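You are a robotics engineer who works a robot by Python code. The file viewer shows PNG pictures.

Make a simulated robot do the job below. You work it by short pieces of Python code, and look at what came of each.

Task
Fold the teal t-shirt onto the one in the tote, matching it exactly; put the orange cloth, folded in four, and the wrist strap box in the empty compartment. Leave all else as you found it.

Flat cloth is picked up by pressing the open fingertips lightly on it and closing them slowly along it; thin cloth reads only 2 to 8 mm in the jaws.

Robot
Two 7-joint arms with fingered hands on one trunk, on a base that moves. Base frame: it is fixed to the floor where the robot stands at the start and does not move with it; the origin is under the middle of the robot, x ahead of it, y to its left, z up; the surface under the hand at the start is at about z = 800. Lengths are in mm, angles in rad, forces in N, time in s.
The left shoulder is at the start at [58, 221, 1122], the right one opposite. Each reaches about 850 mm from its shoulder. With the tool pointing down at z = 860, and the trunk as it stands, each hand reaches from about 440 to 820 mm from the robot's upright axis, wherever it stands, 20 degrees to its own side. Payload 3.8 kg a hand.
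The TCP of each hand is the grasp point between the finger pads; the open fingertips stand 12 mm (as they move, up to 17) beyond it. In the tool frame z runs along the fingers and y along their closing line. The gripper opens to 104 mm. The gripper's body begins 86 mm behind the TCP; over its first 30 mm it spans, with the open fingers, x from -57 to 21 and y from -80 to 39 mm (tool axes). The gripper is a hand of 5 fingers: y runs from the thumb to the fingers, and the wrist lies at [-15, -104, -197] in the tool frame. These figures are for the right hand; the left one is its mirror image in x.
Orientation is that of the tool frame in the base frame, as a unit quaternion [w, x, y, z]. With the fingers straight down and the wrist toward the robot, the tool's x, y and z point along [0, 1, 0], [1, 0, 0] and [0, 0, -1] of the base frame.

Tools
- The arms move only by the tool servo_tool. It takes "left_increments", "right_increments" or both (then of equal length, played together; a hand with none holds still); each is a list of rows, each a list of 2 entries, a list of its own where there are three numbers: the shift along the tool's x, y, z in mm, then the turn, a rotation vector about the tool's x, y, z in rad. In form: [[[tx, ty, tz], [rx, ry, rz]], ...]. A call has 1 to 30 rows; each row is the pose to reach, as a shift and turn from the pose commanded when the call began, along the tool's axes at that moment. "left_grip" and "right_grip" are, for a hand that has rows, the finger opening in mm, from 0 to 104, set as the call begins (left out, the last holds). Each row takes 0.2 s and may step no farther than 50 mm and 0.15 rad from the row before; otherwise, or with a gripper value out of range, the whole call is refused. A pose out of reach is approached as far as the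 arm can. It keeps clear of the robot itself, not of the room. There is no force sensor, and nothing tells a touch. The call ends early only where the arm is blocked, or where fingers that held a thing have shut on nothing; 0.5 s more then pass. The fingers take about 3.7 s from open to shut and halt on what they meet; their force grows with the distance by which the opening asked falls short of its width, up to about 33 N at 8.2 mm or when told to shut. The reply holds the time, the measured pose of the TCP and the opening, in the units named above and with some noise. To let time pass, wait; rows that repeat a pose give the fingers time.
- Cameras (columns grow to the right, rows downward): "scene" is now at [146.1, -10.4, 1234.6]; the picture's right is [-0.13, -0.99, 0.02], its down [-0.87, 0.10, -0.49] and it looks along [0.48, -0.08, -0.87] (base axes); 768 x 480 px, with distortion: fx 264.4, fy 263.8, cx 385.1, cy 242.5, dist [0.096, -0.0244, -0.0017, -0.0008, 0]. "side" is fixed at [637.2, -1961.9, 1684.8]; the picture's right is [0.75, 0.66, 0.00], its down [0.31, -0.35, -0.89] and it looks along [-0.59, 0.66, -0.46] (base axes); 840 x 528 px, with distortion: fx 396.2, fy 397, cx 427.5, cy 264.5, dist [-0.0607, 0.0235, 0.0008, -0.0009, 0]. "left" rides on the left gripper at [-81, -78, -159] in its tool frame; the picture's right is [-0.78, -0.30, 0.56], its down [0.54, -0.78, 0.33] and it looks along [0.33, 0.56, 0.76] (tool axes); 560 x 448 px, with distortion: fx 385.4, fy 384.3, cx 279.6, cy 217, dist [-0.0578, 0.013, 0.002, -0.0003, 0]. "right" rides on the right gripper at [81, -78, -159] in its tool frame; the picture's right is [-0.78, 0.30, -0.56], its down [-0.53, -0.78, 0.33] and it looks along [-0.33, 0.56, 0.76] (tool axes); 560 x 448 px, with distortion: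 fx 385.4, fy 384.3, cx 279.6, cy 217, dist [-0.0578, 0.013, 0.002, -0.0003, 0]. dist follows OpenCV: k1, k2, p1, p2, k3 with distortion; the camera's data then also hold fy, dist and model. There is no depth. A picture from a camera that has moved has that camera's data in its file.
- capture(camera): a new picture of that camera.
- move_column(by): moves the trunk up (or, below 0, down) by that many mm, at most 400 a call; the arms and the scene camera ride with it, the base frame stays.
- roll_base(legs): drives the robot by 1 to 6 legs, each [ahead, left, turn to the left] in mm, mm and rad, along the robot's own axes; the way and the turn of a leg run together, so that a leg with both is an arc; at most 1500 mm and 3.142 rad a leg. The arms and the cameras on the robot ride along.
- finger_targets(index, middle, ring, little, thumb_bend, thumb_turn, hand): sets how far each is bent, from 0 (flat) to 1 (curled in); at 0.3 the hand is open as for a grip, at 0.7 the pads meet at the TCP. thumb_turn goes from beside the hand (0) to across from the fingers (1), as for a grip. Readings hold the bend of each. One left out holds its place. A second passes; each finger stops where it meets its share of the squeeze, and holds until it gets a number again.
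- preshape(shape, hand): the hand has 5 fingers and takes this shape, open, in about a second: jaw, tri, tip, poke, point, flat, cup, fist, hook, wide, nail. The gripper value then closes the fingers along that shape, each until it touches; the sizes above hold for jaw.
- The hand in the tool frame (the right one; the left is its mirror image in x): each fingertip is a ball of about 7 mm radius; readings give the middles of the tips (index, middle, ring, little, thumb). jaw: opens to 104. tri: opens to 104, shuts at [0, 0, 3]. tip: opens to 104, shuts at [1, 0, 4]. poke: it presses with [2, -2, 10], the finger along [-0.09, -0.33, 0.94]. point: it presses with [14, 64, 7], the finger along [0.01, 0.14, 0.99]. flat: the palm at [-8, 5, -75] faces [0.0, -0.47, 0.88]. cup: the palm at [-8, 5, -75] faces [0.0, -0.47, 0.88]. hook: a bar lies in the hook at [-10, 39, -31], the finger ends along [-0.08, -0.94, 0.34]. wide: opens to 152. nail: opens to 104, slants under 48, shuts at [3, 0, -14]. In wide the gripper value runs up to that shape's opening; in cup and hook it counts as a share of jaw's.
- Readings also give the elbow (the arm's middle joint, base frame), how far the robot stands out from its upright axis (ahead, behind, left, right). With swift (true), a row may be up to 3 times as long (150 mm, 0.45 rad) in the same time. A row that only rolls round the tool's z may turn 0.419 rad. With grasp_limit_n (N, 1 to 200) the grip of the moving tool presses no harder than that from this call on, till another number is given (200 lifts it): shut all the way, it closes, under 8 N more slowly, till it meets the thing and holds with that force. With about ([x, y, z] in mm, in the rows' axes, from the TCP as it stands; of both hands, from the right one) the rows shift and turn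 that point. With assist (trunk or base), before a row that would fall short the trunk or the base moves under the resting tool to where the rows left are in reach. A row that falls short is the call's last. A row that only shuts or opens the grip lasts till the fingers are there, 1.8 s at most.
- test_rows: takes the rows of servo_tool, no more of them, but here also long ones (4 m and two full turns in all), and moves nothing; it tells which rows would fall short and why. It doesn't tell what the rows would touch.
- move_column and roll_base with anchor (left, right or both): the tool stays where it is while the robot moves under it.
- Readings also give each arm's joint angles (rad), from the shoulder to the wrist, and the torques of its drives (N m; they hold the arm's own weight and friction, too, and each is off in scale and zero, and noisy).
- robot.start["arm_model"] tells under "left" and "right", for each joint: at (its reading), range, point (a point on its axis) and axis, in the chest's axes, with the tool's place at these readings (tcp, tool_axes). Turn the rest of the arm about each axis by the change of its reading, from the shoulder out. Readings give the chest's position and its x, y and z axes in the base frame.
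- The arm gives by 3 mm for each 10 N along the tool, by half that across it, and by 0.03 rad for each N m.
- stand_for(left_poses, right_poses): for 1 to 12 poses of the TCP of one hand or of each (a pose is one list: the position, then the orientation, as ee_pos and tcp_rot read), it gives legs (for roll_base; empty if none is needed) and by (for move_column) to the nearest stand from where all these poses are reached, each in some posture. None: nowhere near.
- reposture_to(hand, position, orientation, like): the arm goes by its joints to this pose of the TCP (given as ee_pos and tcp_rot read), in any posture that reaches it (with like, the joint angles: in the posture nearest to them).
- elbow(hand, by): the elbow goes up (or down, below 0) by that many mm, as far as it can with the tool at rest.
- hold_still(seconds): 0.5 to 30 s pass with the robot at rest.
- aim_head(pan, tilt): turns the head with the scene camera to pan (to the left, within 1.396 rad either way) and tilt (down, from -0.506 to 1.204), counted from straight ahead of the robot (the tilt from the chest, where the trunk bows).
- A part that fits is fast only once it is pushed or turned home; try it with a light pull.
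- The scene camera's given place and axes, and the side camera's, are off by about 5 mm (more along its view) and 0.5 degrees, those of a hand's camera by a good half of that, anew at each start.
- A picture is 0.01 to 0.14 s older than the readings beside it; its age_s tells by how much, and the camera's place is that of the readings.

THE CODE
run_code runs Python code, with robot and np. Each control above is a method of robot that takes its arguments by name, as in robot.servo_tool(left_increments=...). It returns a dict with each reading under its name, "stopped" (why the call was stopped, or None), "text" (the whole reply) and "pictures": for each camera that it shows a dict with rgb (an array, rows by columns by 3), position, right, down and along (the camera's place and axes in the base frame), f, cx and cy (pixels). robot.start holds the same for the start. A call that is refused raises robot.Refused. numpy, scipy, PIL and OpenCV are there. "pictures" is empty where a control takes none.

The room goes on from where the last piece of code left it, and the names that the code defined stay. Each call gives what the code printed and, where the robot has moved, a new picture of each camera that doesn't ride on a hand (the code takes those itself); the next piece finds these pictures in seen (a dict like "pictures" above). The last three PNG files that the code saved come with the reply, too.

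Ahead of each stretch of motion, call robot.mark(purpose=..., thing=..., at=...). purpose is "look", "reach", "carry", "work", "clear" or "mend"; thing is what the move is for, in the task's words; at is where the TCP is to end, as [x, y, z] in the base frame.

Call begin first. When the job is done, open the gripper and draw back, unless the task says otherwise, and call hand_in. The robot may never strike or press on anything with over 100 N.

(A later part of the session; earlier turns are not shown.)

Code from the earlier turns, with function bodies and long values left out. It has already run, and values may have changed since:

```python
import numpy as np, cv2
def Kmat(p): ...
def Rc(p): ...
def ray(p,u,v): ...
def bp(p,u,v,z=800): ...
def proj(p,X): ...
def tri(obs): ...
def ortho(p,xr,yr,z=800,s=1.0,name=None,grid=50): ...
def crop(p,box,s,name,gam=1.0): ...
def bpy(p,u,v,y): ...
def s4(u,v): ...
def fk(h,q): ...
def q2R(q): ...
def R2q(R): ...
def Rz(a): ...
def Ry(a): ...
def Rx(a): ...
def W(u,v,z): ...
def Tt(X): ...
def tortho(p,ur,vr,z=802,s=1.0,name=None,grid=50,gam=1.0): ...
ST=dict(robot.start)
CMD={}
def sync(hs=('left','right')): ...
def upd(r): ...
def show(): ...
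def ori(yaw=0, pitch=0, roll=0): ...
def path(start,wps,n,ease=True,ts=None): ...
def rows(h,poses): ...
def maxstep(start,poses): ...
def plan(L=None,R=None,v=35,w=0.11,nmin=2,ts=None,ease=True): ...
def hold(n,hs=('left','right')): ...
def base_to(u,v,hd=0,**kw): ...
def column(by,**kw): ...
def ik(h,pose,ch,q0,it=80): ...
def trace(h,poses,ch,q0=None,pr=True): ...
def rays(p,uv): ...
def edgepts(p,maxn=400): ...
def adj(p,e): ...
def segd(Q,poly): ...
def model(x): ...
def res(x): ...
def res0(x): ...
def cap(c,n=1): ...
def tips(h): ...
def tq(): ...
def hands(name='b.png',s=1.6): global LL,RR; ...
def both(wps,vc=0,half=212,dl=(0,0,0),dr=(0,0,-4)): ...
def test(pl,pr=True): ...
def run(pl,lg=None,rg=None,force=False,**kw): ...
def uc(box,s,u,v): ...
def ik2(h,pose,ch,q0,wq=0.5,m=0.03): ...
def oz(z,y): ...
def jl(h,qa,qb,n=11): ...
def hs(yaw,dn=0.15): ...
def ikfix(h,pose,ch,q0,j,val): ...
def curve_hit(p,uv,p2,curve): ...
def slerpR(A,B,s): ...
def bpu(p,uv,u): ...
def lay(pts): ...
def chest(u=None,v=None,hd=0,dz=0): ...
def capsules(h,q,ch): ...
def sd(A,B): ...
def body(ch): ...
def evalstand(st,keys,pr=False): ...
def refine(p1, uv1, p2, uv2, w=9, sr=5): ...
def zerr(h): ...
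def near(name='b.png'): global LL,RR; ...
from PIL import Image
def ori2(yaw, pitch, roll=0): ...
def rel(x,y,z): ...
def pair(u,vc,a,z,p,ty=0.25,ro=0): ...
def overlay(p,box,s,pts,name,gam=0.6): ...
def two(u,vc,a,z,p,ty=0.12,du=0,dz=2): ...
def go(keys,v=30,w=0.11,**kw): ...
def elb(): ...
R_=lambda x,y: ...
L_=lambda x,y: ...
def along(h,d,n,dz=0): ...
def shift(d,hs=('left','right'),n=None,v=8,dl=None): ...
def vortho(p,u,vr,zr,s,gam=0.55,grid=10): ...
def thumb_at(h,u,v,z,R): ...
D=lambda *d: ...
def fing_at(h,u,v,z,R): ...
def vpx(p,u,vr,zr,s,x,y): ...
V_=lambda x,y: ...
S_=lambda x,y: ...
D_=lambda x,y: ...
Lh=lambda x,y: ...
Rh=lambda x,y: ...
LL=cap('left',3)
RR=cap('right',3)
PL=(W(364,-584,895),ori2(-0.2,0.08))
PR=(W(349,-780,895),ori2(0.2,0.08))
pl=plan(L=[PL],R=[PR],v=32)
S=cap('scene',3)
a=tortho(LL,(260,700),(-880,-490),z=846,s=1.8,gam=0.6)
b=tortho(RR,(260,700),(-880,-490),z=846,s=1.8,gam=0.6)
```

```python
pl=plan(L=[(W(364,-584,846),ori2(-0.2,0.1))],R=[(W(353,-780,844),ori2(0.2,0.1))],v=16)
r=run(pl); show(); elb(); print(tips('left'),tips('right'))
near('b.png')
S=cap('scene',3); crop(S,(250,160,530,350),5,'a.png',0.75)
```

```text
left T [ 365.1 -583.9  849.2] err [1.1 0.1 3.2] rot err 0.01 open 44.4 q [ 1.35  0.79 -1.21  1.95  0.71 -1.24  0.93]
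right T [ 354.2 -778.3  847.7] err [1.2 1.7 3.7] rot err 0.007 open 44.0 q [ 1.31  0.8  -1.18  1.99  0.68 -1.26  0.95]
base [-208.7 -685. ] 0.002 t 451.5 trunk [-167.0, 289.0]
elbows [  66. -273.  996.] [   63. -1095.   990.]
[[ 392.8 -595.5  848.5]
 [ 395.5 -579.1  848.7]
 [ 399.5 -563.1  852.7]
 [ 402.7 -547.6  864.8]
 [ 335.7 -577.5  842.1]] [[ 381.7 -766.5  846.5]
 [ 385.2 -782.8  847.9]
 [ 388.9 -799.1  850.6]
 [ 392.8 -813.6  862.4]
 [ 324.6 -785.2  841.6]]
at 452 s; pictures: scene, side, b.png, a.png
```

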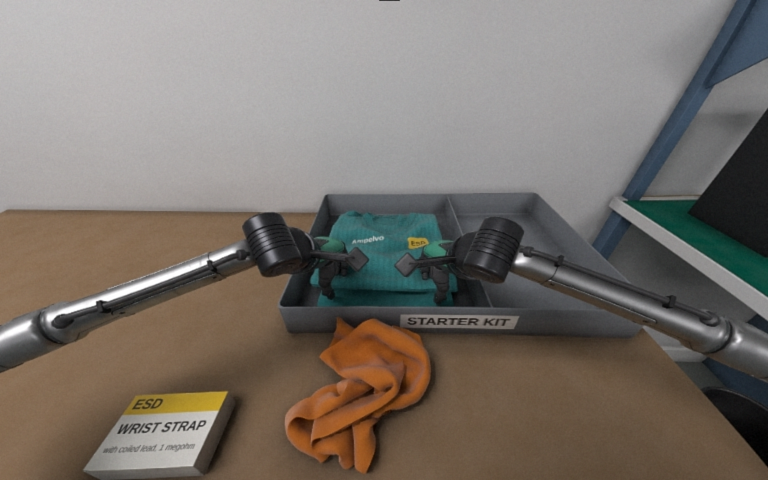

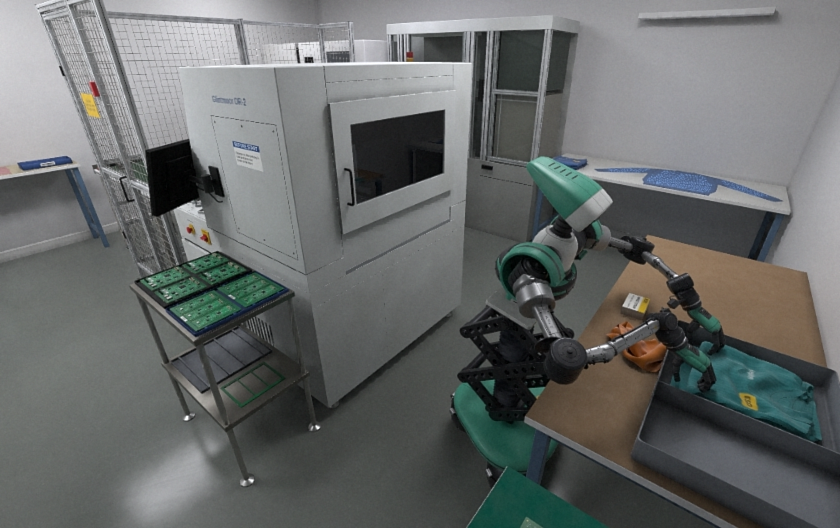

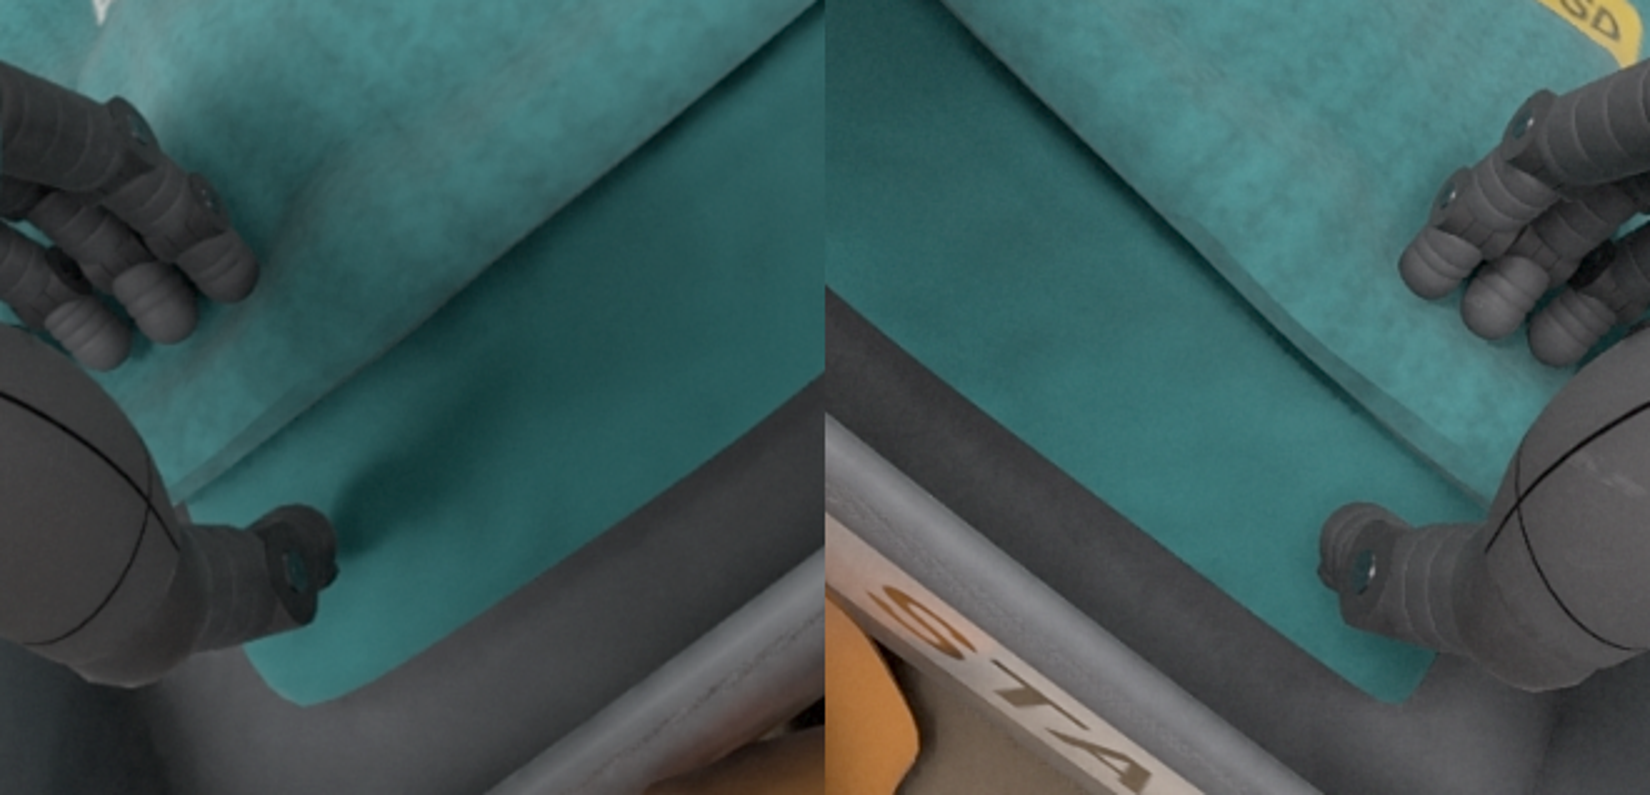

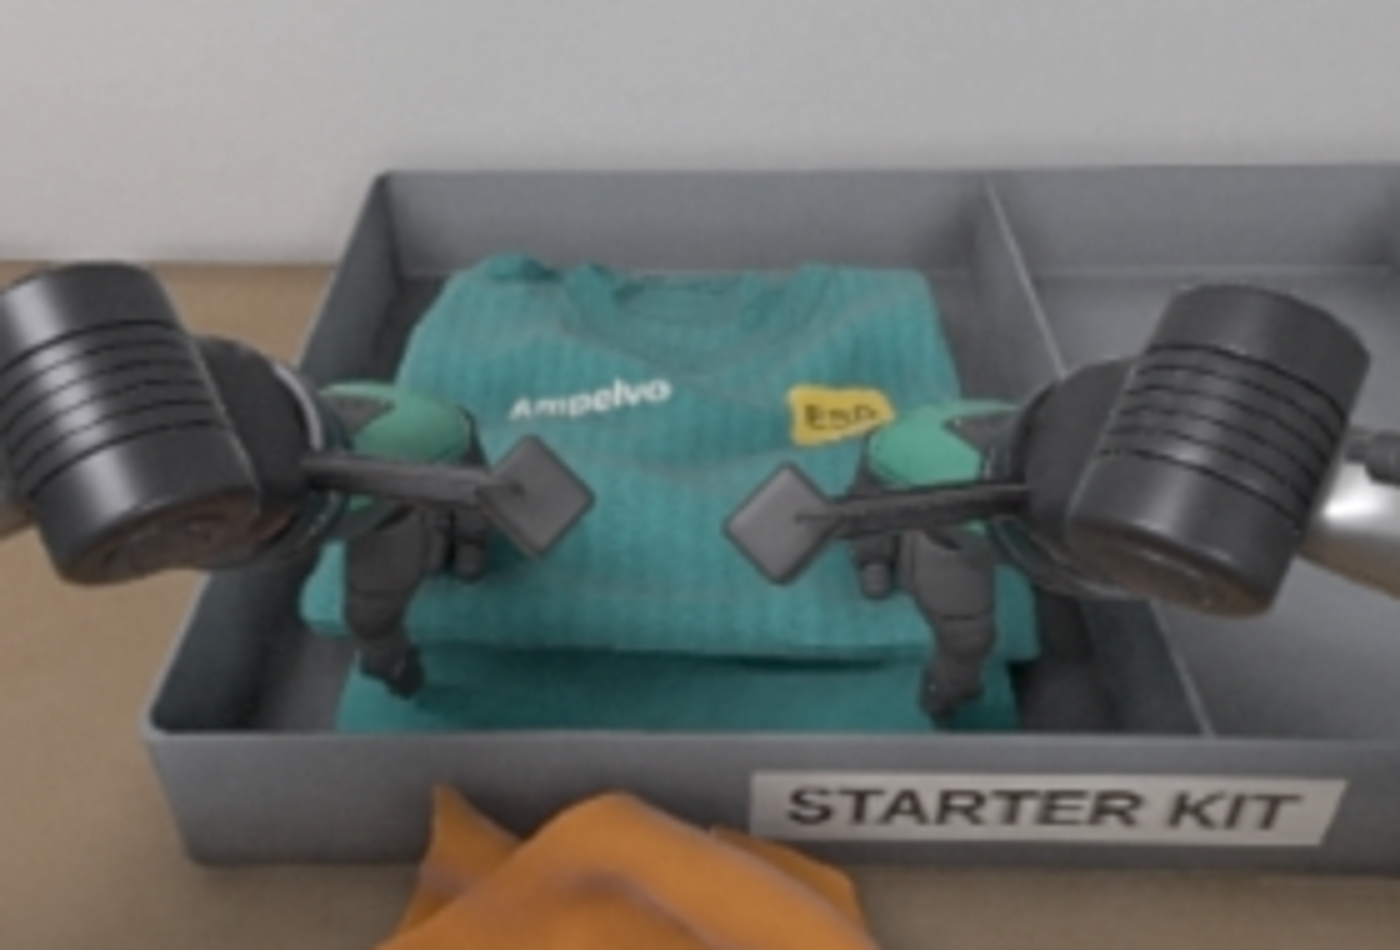

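```python
def cmd_tip(h,idx=(0,1)):
    t=np.array(ST[h+'_fingertips'])[list(idx)].mean(0); p,R=CMD[h]; return Tt(p+R@t)
fl,fr=cmd_tip('left'),cmd_tip('right'); print(fl,fr)
LLa,RRa,Sa=LL,RR,S
robot.mark(purpose="mend",thing="teal t-shirt",at=[float(x) for x in W(320,-682,850)])
pl=plan(L=[fing_at('left',fl[0]-20,fl[1],fl[2]+1,ori2(-0.2,-0.08))],R=[fing_at('right',fr[0]-16,fr[1],fr[2]+1,ori2(0.2,-0.08))],v=5,w=0.05)
r=run(pl); show(); elb(); print(tips('left'),tips('right'))
hands('b.png'); S=cap('scene',3)
a=tortho(LLa,(260,700),(-800,-540),z=842,s=1.6,gam=0.6); b=tortho(LL,(260,700),(-800,-540),z=842,s=1.6,gam=0.6)
c=tortho(RRa,(260,700),(-830,-570),z=842,s=1.6,gam=0.6); d=tortho(RR,(260,700),(-830,-570),z=842,s=1.6,gam=0.6)
Image.fromarray(np.hstack([a,b,c,d])).save('a.png')
a=tortho(Sa,(260,720),(-880,-490),z=846,s=1.8,gam=0.7); b=tortho(S,(260,720),(-880,-490),z=846,s=1.8,gam=0.7)
Image.fromarray(np.hstack([a,b])).save('c.png')
```

```text
[ 393.02124941 -587.43408527  845.20367033] [ 382.23034942 -776.37047723  843.27837889]
left T [ 345.9 -583.3  854.5] err [1.3 0.8 2.3] rot err 0.01 open 42.5 q [ 1.42  0.75 -1.21  1.89  0.91 -1.38  0.87]
right T [ 340.  -779.3  852.3] err [2.4 0.6 2.1] rot err 0.013 open 44.8 q [ 1.38  0.75 -1.18  1.92  0.88 -1.39  0.88]
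base [-208.6 -685. ] 0.002 t 453.5 trunk [-167.0, 289.0]
elbows [  79. -283. 1009.] [   78. -1084.  1001.]
[[ 372.3 -594.4  847. ]
 [ 375.7 -578.3  848.8]
 [ 381.1 -561.7  852.5]
 [ 385.7 -547.4  864.5]
 [ 315.7 -576.9  853. ]] [[ 368.2 -767.4  846. ]
 [ 370.1 -784.2  846.7]
 [ 374.8 -800.1  850. ]
 [ 380.7 -814.2  861.5]
 [ 309.8 -786.4  851.6]]
at 454 s; pictures: scene, side, b.png, a.png, c.png
```

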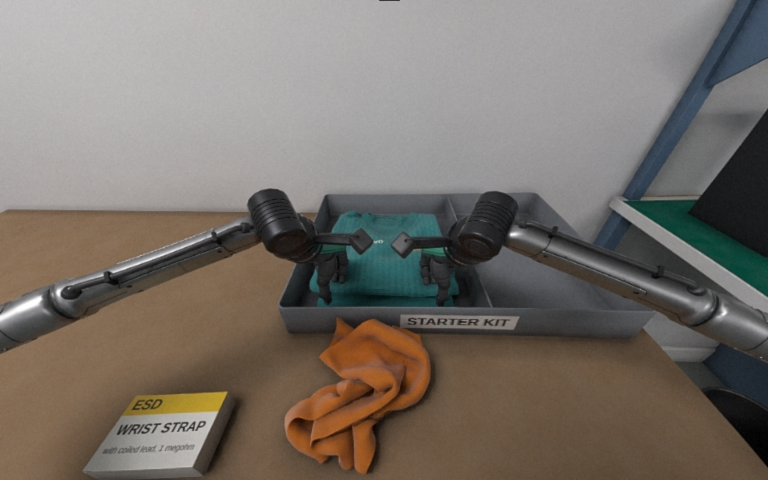

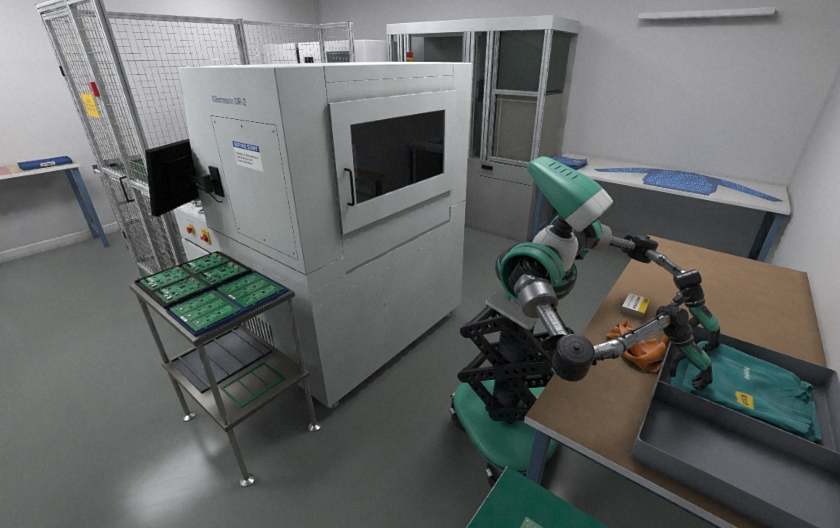

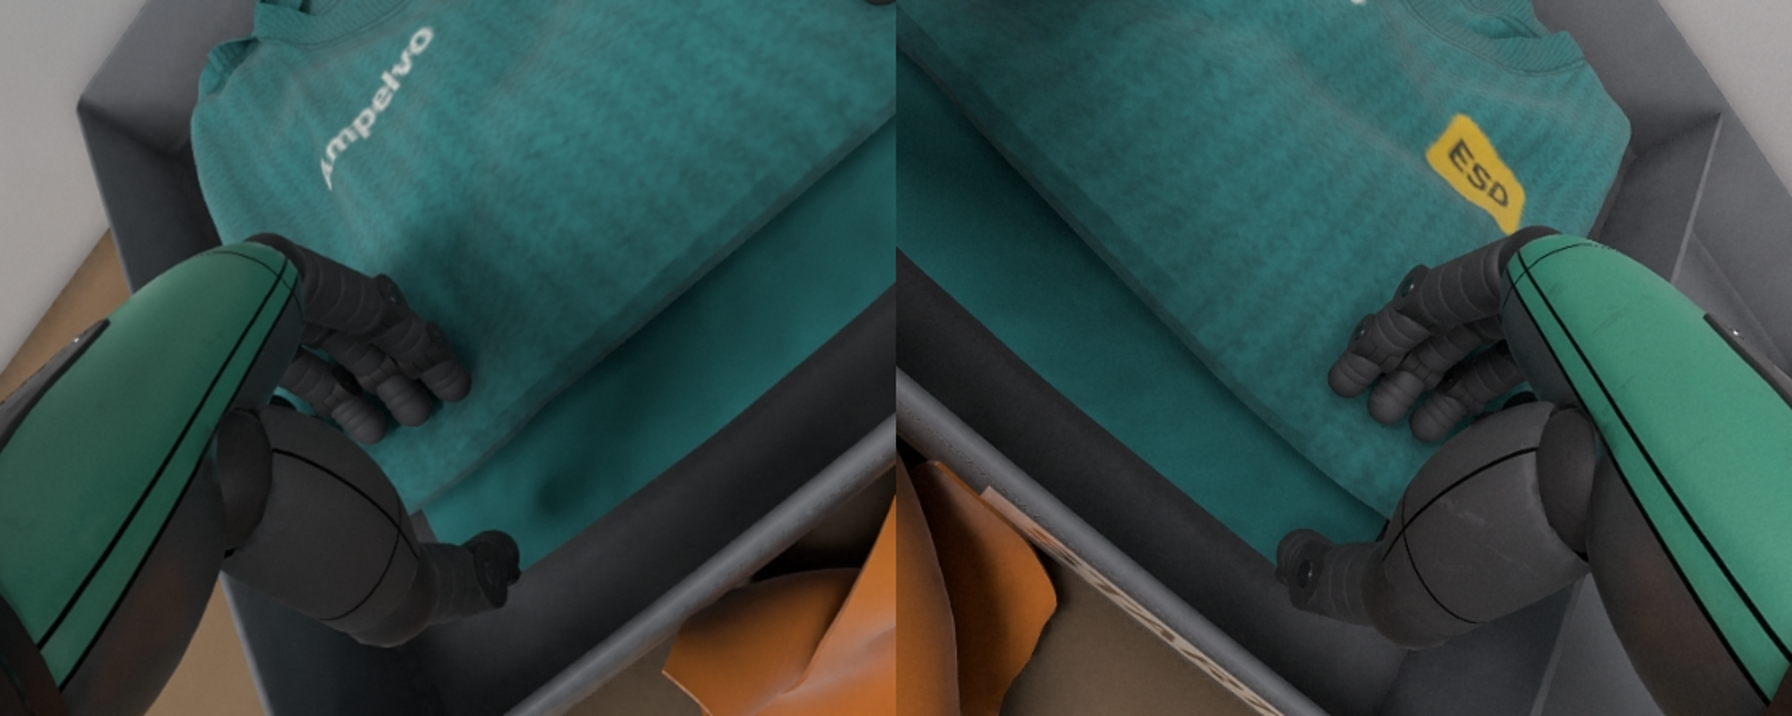

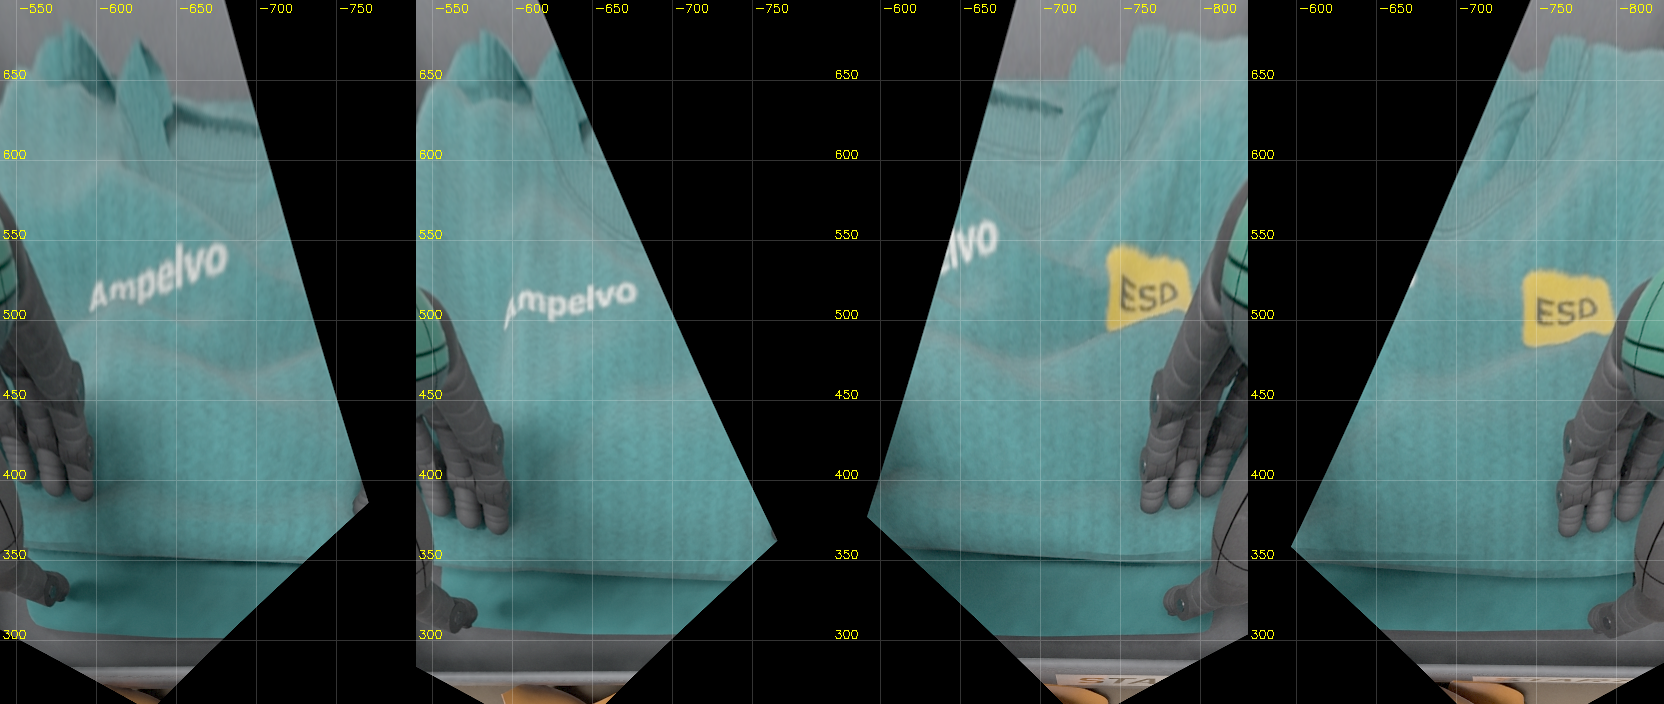

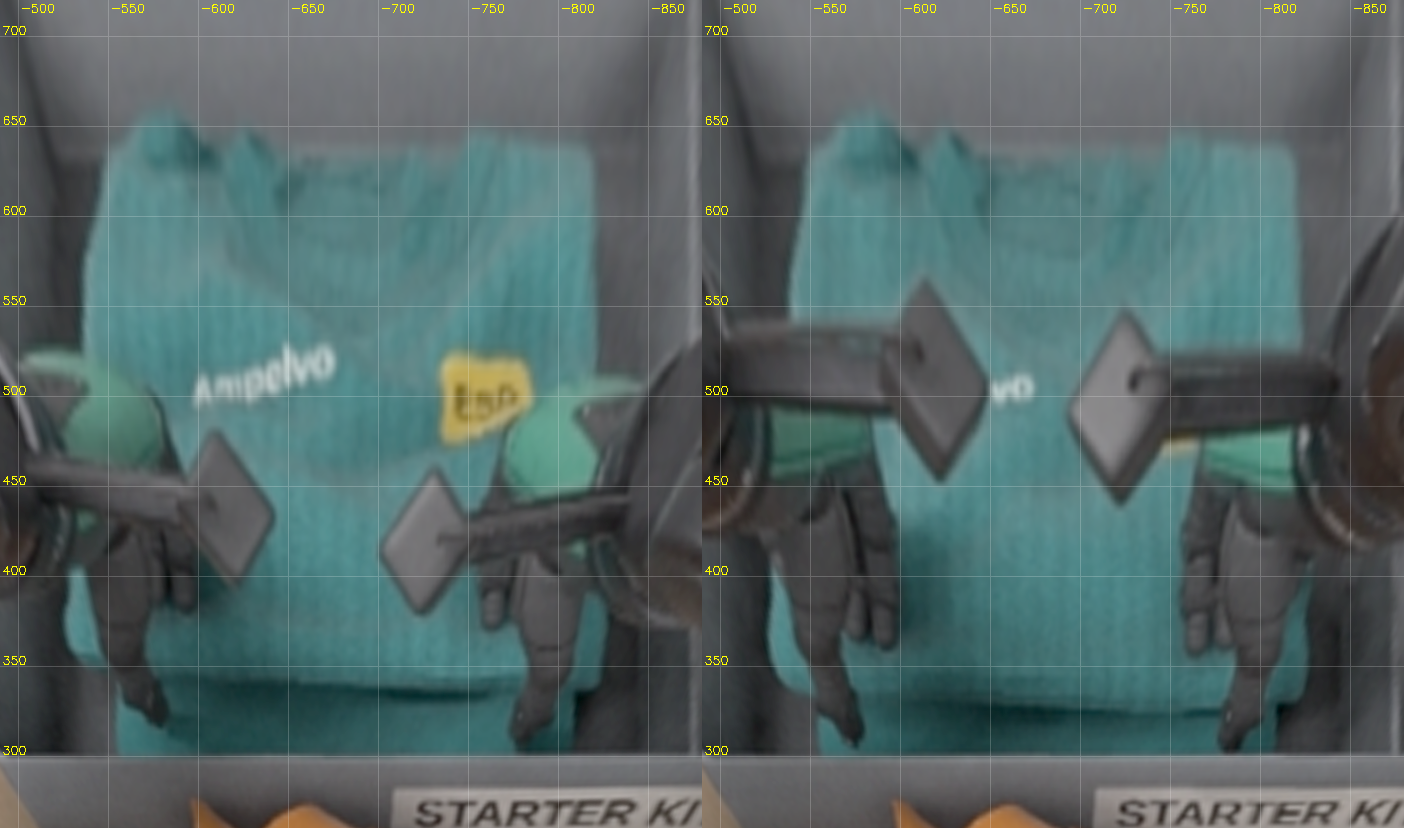

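```python
fl,fr=cmd_tip('left'),cmd_tip('right'); print(fl,fr)
LLa,RRa,Sa=LL,RR,S
def fing_at_open(h,u,v,z,R,op):
    t=np.array(ST[h+'_fingertips'])[:2].mean(0).copy(); t[1]+=(op-ST[h+'_opening'])/2 if (h+'_opening') in ST else 0
    return (W(u,v,z)-R@t,R)
print([k for k in ST if 'left' in k])
```

```text
[ 372.63051537 -587.30386262  845.48403919] [ 366.67235664 -776.43392876  843.89353668]
['left_ee_pos', 'left_tcp_rot', 'left_opening', 'left_shape', 'left_bend', 'left_fingertips', 'left_joint angles', 'left_joint torques', 'left_elbow', 'trunk travel left (down, up)', "left joints allow a turn about the tool's z of"]
at 454 s; pictures: none, as the robot has not moved
```

```python
pl=plan(L=[fing_at_open('left',fl[0]-26,fl[1],fl[2],ori2(-0.2,-0.22),20)],R=[fing_at_open('right',fr[0]-23,fr[1],fr[2],ori2(0.2,-0.22),20)],v=5,w=0.04,nmin=6)
r=run(pl,lg=20,rg=20); show(); elb(); print(tips('left'),tips('right'))
hands('b.png'); S=cap('scene',3)
a=tortho(LLa,(260,700),(-800,-540),z=842,s=1.6,gam=0.6); b=tortho(LL,(260,700),(-800,-540),z=842,s=1.6,gam=0.6)
c=tortho(RRa,(260,700),(-830,-570),z=842,s=1.6,gam=0.6); d=tortho(RR,(260,700),(-830,-570),z=842,s=1.6,gam=0.6)
Image.fromarray(np.hstack([a,b,c,d])).save('a.png')
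a=tortho(Sa,(260,720),(-880,-490),z=846,s=1.8,gam=0.7); b=tortho(S,(260,720),(-880,-490),z=846,s=1.8,gam=0.7)
Image.fromarray(np.hstack([a,b])).save('c.png')
```

```text
left T [ 331.2 -586.1  855. ] err [0.7 0.5 1.4] rot err 0.006 open 21.5 q [ 1.45  0.7  -1.2   1.82  1.03 -1.48  0.83]
right T [ 329.8 -776.2  853.4] err [2.2 1.1 1.8] rot err 0.01 open 20.0 q [ 1.41  0.69 -1.17  1.83  1.   -1.5   0.84]
base [-208.7 -685. ] 0.002 t 455.3 trunk [-167.0, 289.0]
elbows [  89. -295. 1012.] [   90. -1069.  1005.]
[[ 345.4 -595.7  847.2]
 [ 349.2 -577.3  846.9]
 [ 353.7 -562.3  851.8]
 [ 361.2 -548.4  862.5]
 [ 314.2 -582.   856.4]] [[ 344.1 -767.1  845.3]
 [ 347.3 -783.6  846.3]
 [ 351.2 -799.6  850. ]
 [ 359.3 -814.4  860.8]
 [ 311.9 -780.3  854.1]]
at 455 s; pictures: scene, side, b.png, a.png, c.png
```

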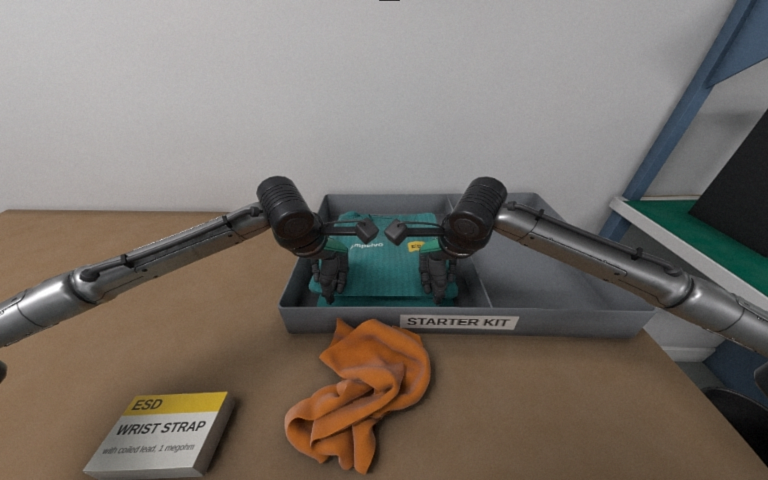

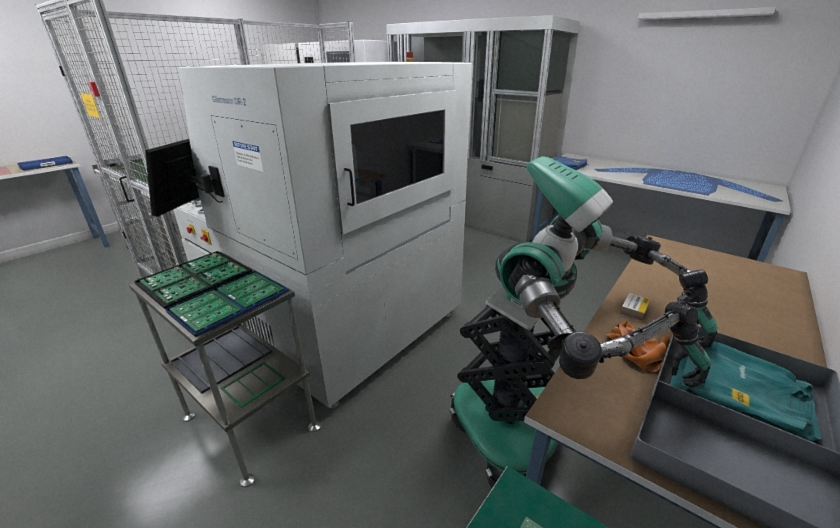

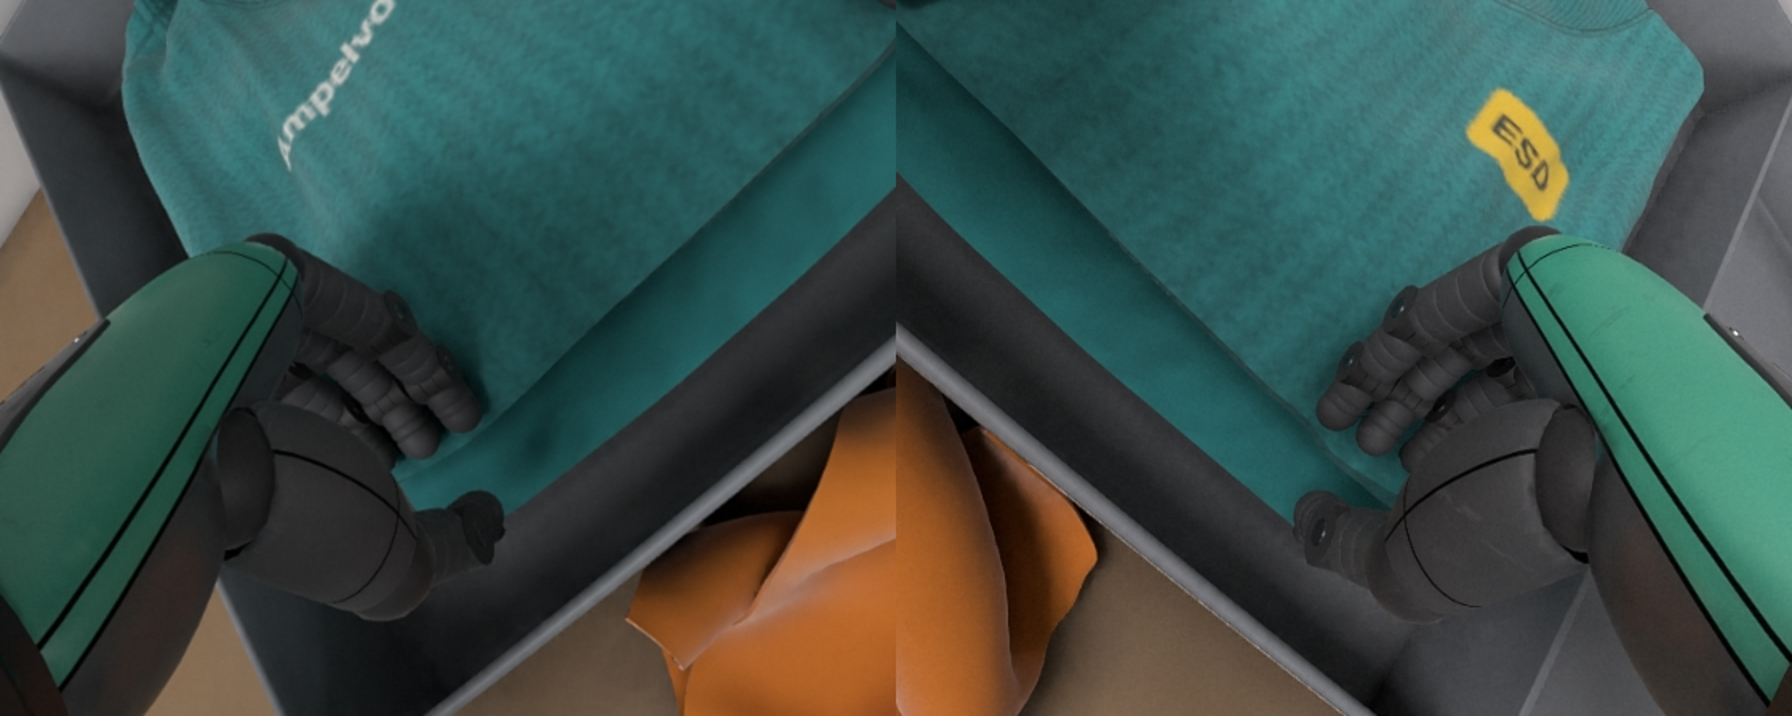

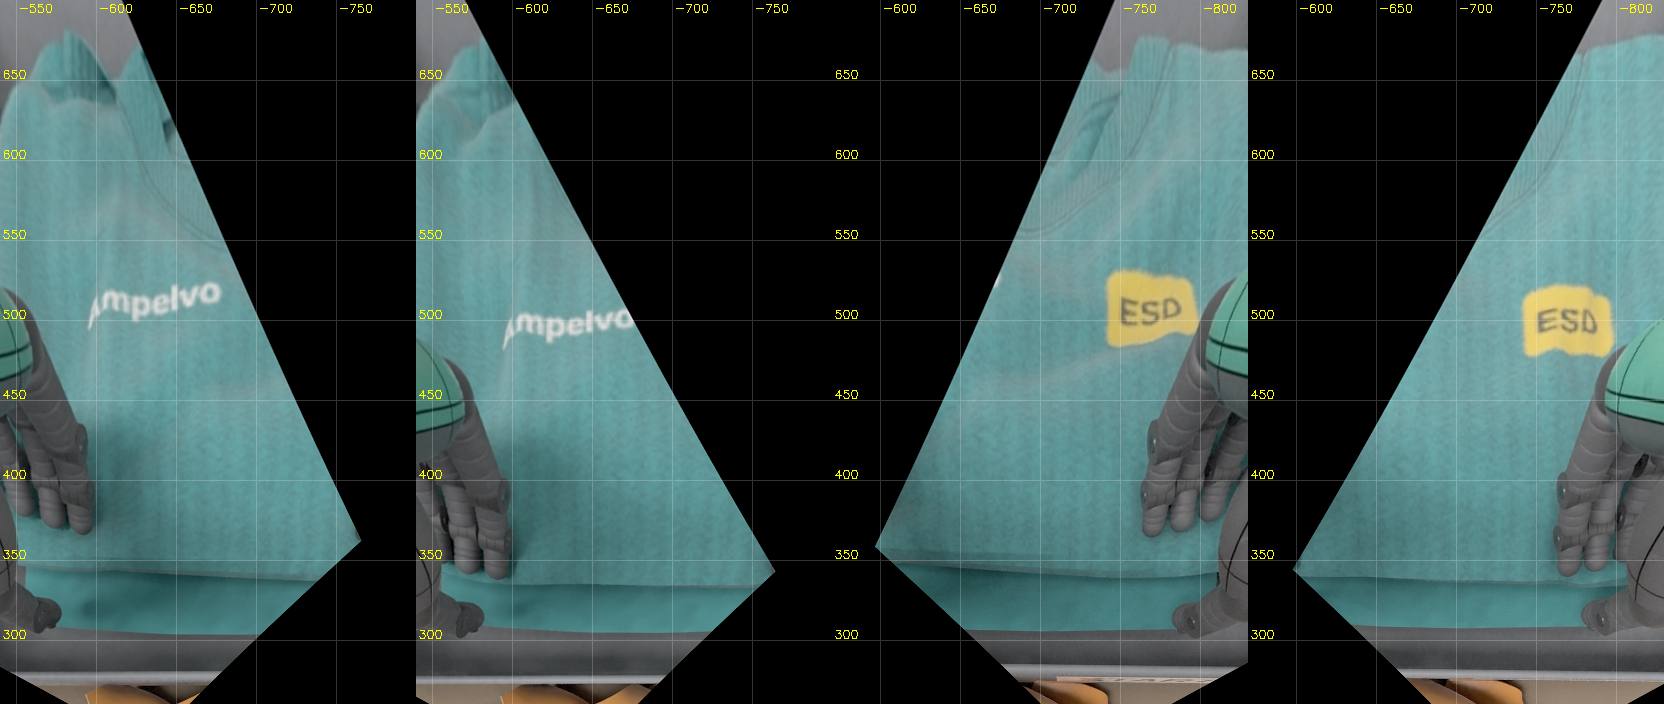

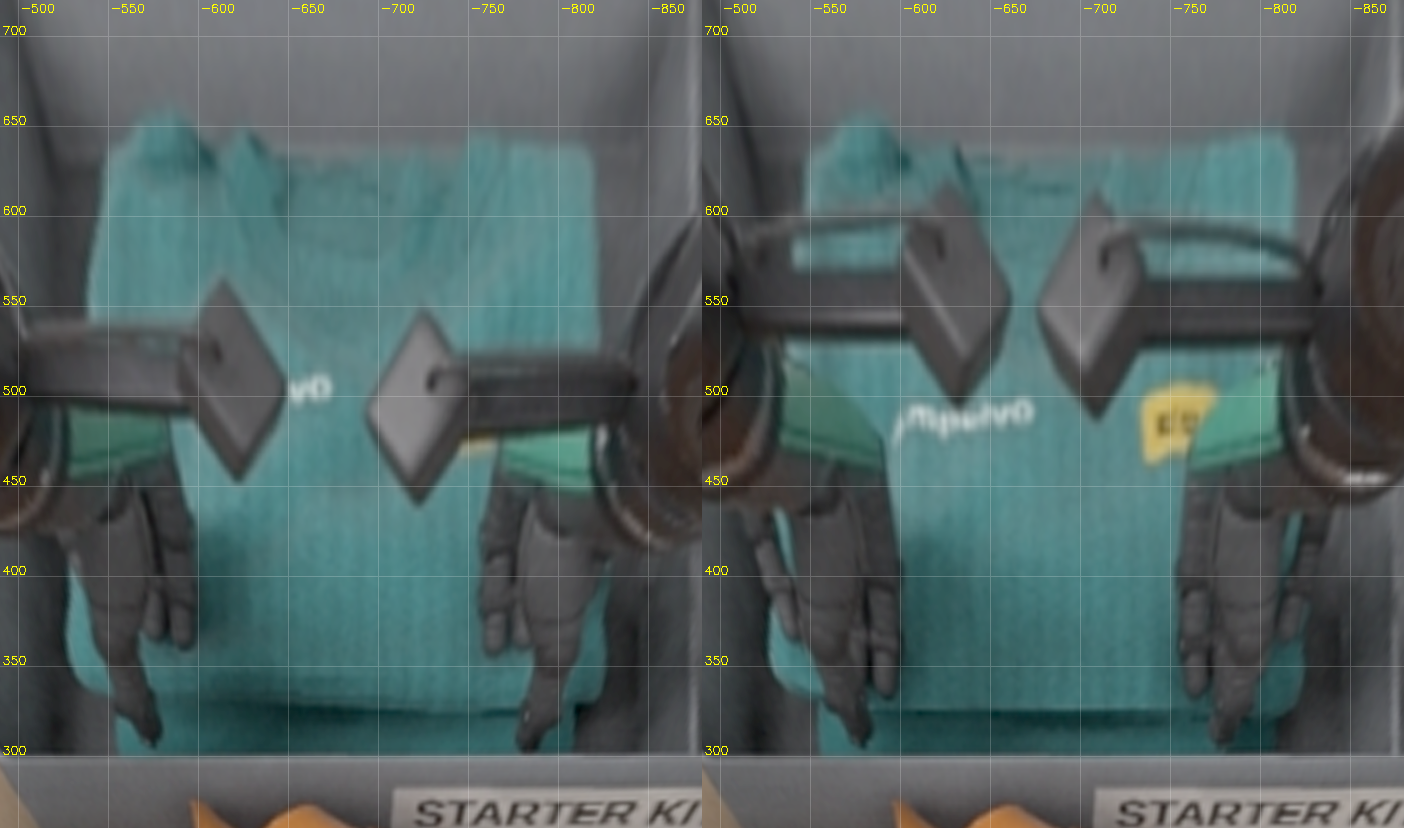

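```python
def tool_bp(p,h,x,y,x0=0):
    R=q2R(ST[h+'_tcp_rot']); P=np.array(ST[h+'_ee_pos'])
    a=bp(p,x,y,900); c=np.array(p['position']); a=R.T@(a-P); c=R.T@(c-P); t=(x0-c[0])/(a[0]-c[0]); return (c+t*(a-c)).round(1)
for nm,(x,y) in dict(tip=(1320,505),tipouter=(1295,520),ip=(1310,566),prox=(1365,585),mcp=(1400,608),mcp2=(1435,620),base=(1500,603),base2=(1585,562)).items():
    print(nm,tool_bp(RR,'right',(x-896)/1.6,y/1.6,0),tool_bp(RR,'right',(x-896)/1.6,y/1.6,8))
SD=cap('side',6); crop(SD,(630,280,770,410),9,'a.png',0.6)
```

```text
tip [  0.  -14.3   0.6] [  8.  -20.5 -15.1]
tipouter [  0.  -17.5  13.4] [  8.  -23.4  -3.6]
ip [  0.  -33.4  -5.6] [  8.  -37.7 -20.6]
prox [  0.  -39.7 -34.2] [  8.  -43.4 -46.4]
mcp [  0.  -45.1 -49.2] [  8.  -48.3 -59.9]
mcp2 [  0.  -47.6 -60.8] [  8.  -50.5 -70.4]
base [  0.  -44.6 -76.8] [  8.  -47.8 -84.8]
base2 [  0.  -38.4 -93.7] [   8.   -42.2 -100. ]
at 455 s; pictures: a.png
```

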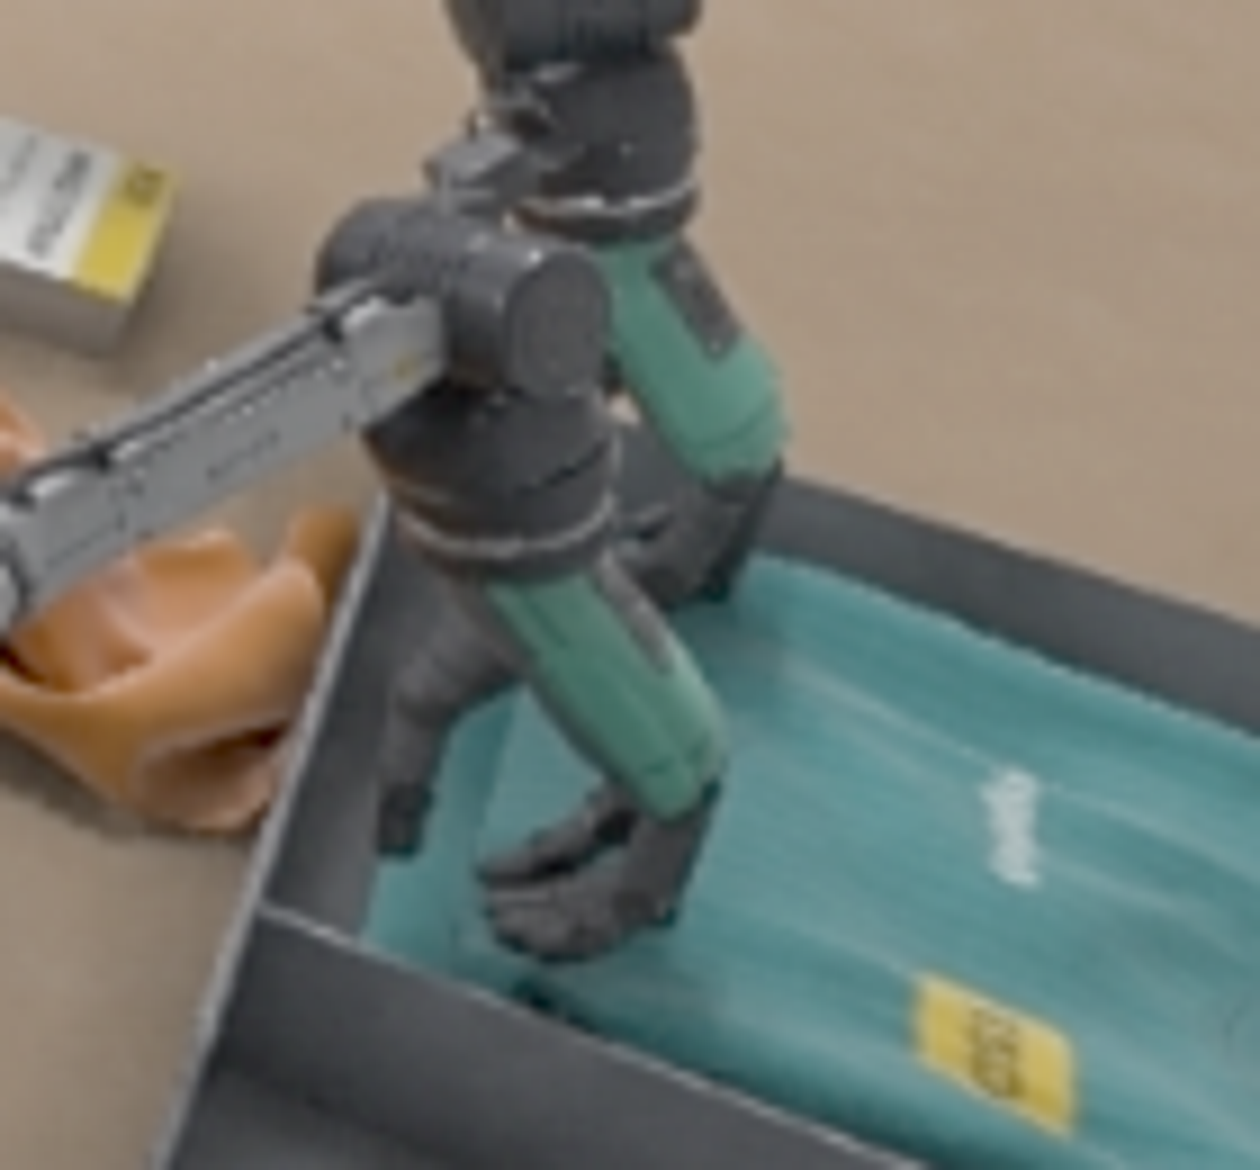

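```python
fl,fr=cmd_tip('left'),cmd_tip('right'); print(fl,fr)
pl=plan(L=[fing_at_open('left',368,fl[1],fl[2],ori2(-0.2,0.27),32)],R=[fing_at_open('right',368,fr[1],fr[2]-0.5,ori2(0.2,0.27),32)],v=6,w=0.09,nmin=6)
r=run(pl,lg=32,rg=32); show(); elb(); print(tips('left'),tips('right'))
near('b.png')
c=tortho(LL,(260,460),(-700,-500),z=838,s=4,gam=0.6,grid=20); d=tortho(RR,(260,460),(-860,-660),z=838,s=4,gam=0.6,grid=20)
Image.fromarray(np.hstack([c,d])).save('a.png')
```

```text
[ 346.61662019 -587.04596121  845.65224677] [ 343.4769411  -776.37150757  843.77988651]
left T [ 345.5 -585.1  845.2] err [0.4 0.1 1.4] rot err 0.008 open 32.6 q [ 1.26  0.89 -1.24  2.12  0.46 -1.17  1.09]
right T [ 346.4 -777.7  843.6] err [1.7 1.  2.5] rot err 0.006 open 33.7 q [ 1.24  0.88 -1.23  2.12  0.45 -1.16  1.1 ]
base [-208.6 -685. ] 0.002 t 457.3 trunk [-167.0, 289.0]
elbows [  41. -253.  987.] [   42. -1113.   984.]
[[ 367.1 -595.9  847.8]
 [ 369.8 -579.4  848. ]
 [ 372.6 -562.1  851.1]
 [ 376.  -547.8  864.1]
 [ 323.5 -581.1  836.8]] [[ 367.5 -766.9  846. ]
 [ 371.8 -784.1  845.7]
 [ 374.9 -799.6  850. ]
 [ 376.1 -815.9  862.7]
 [ 325.4 -781.3  834.5]]
at 457 s; pictures: scene, side, b.png, a.png
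```

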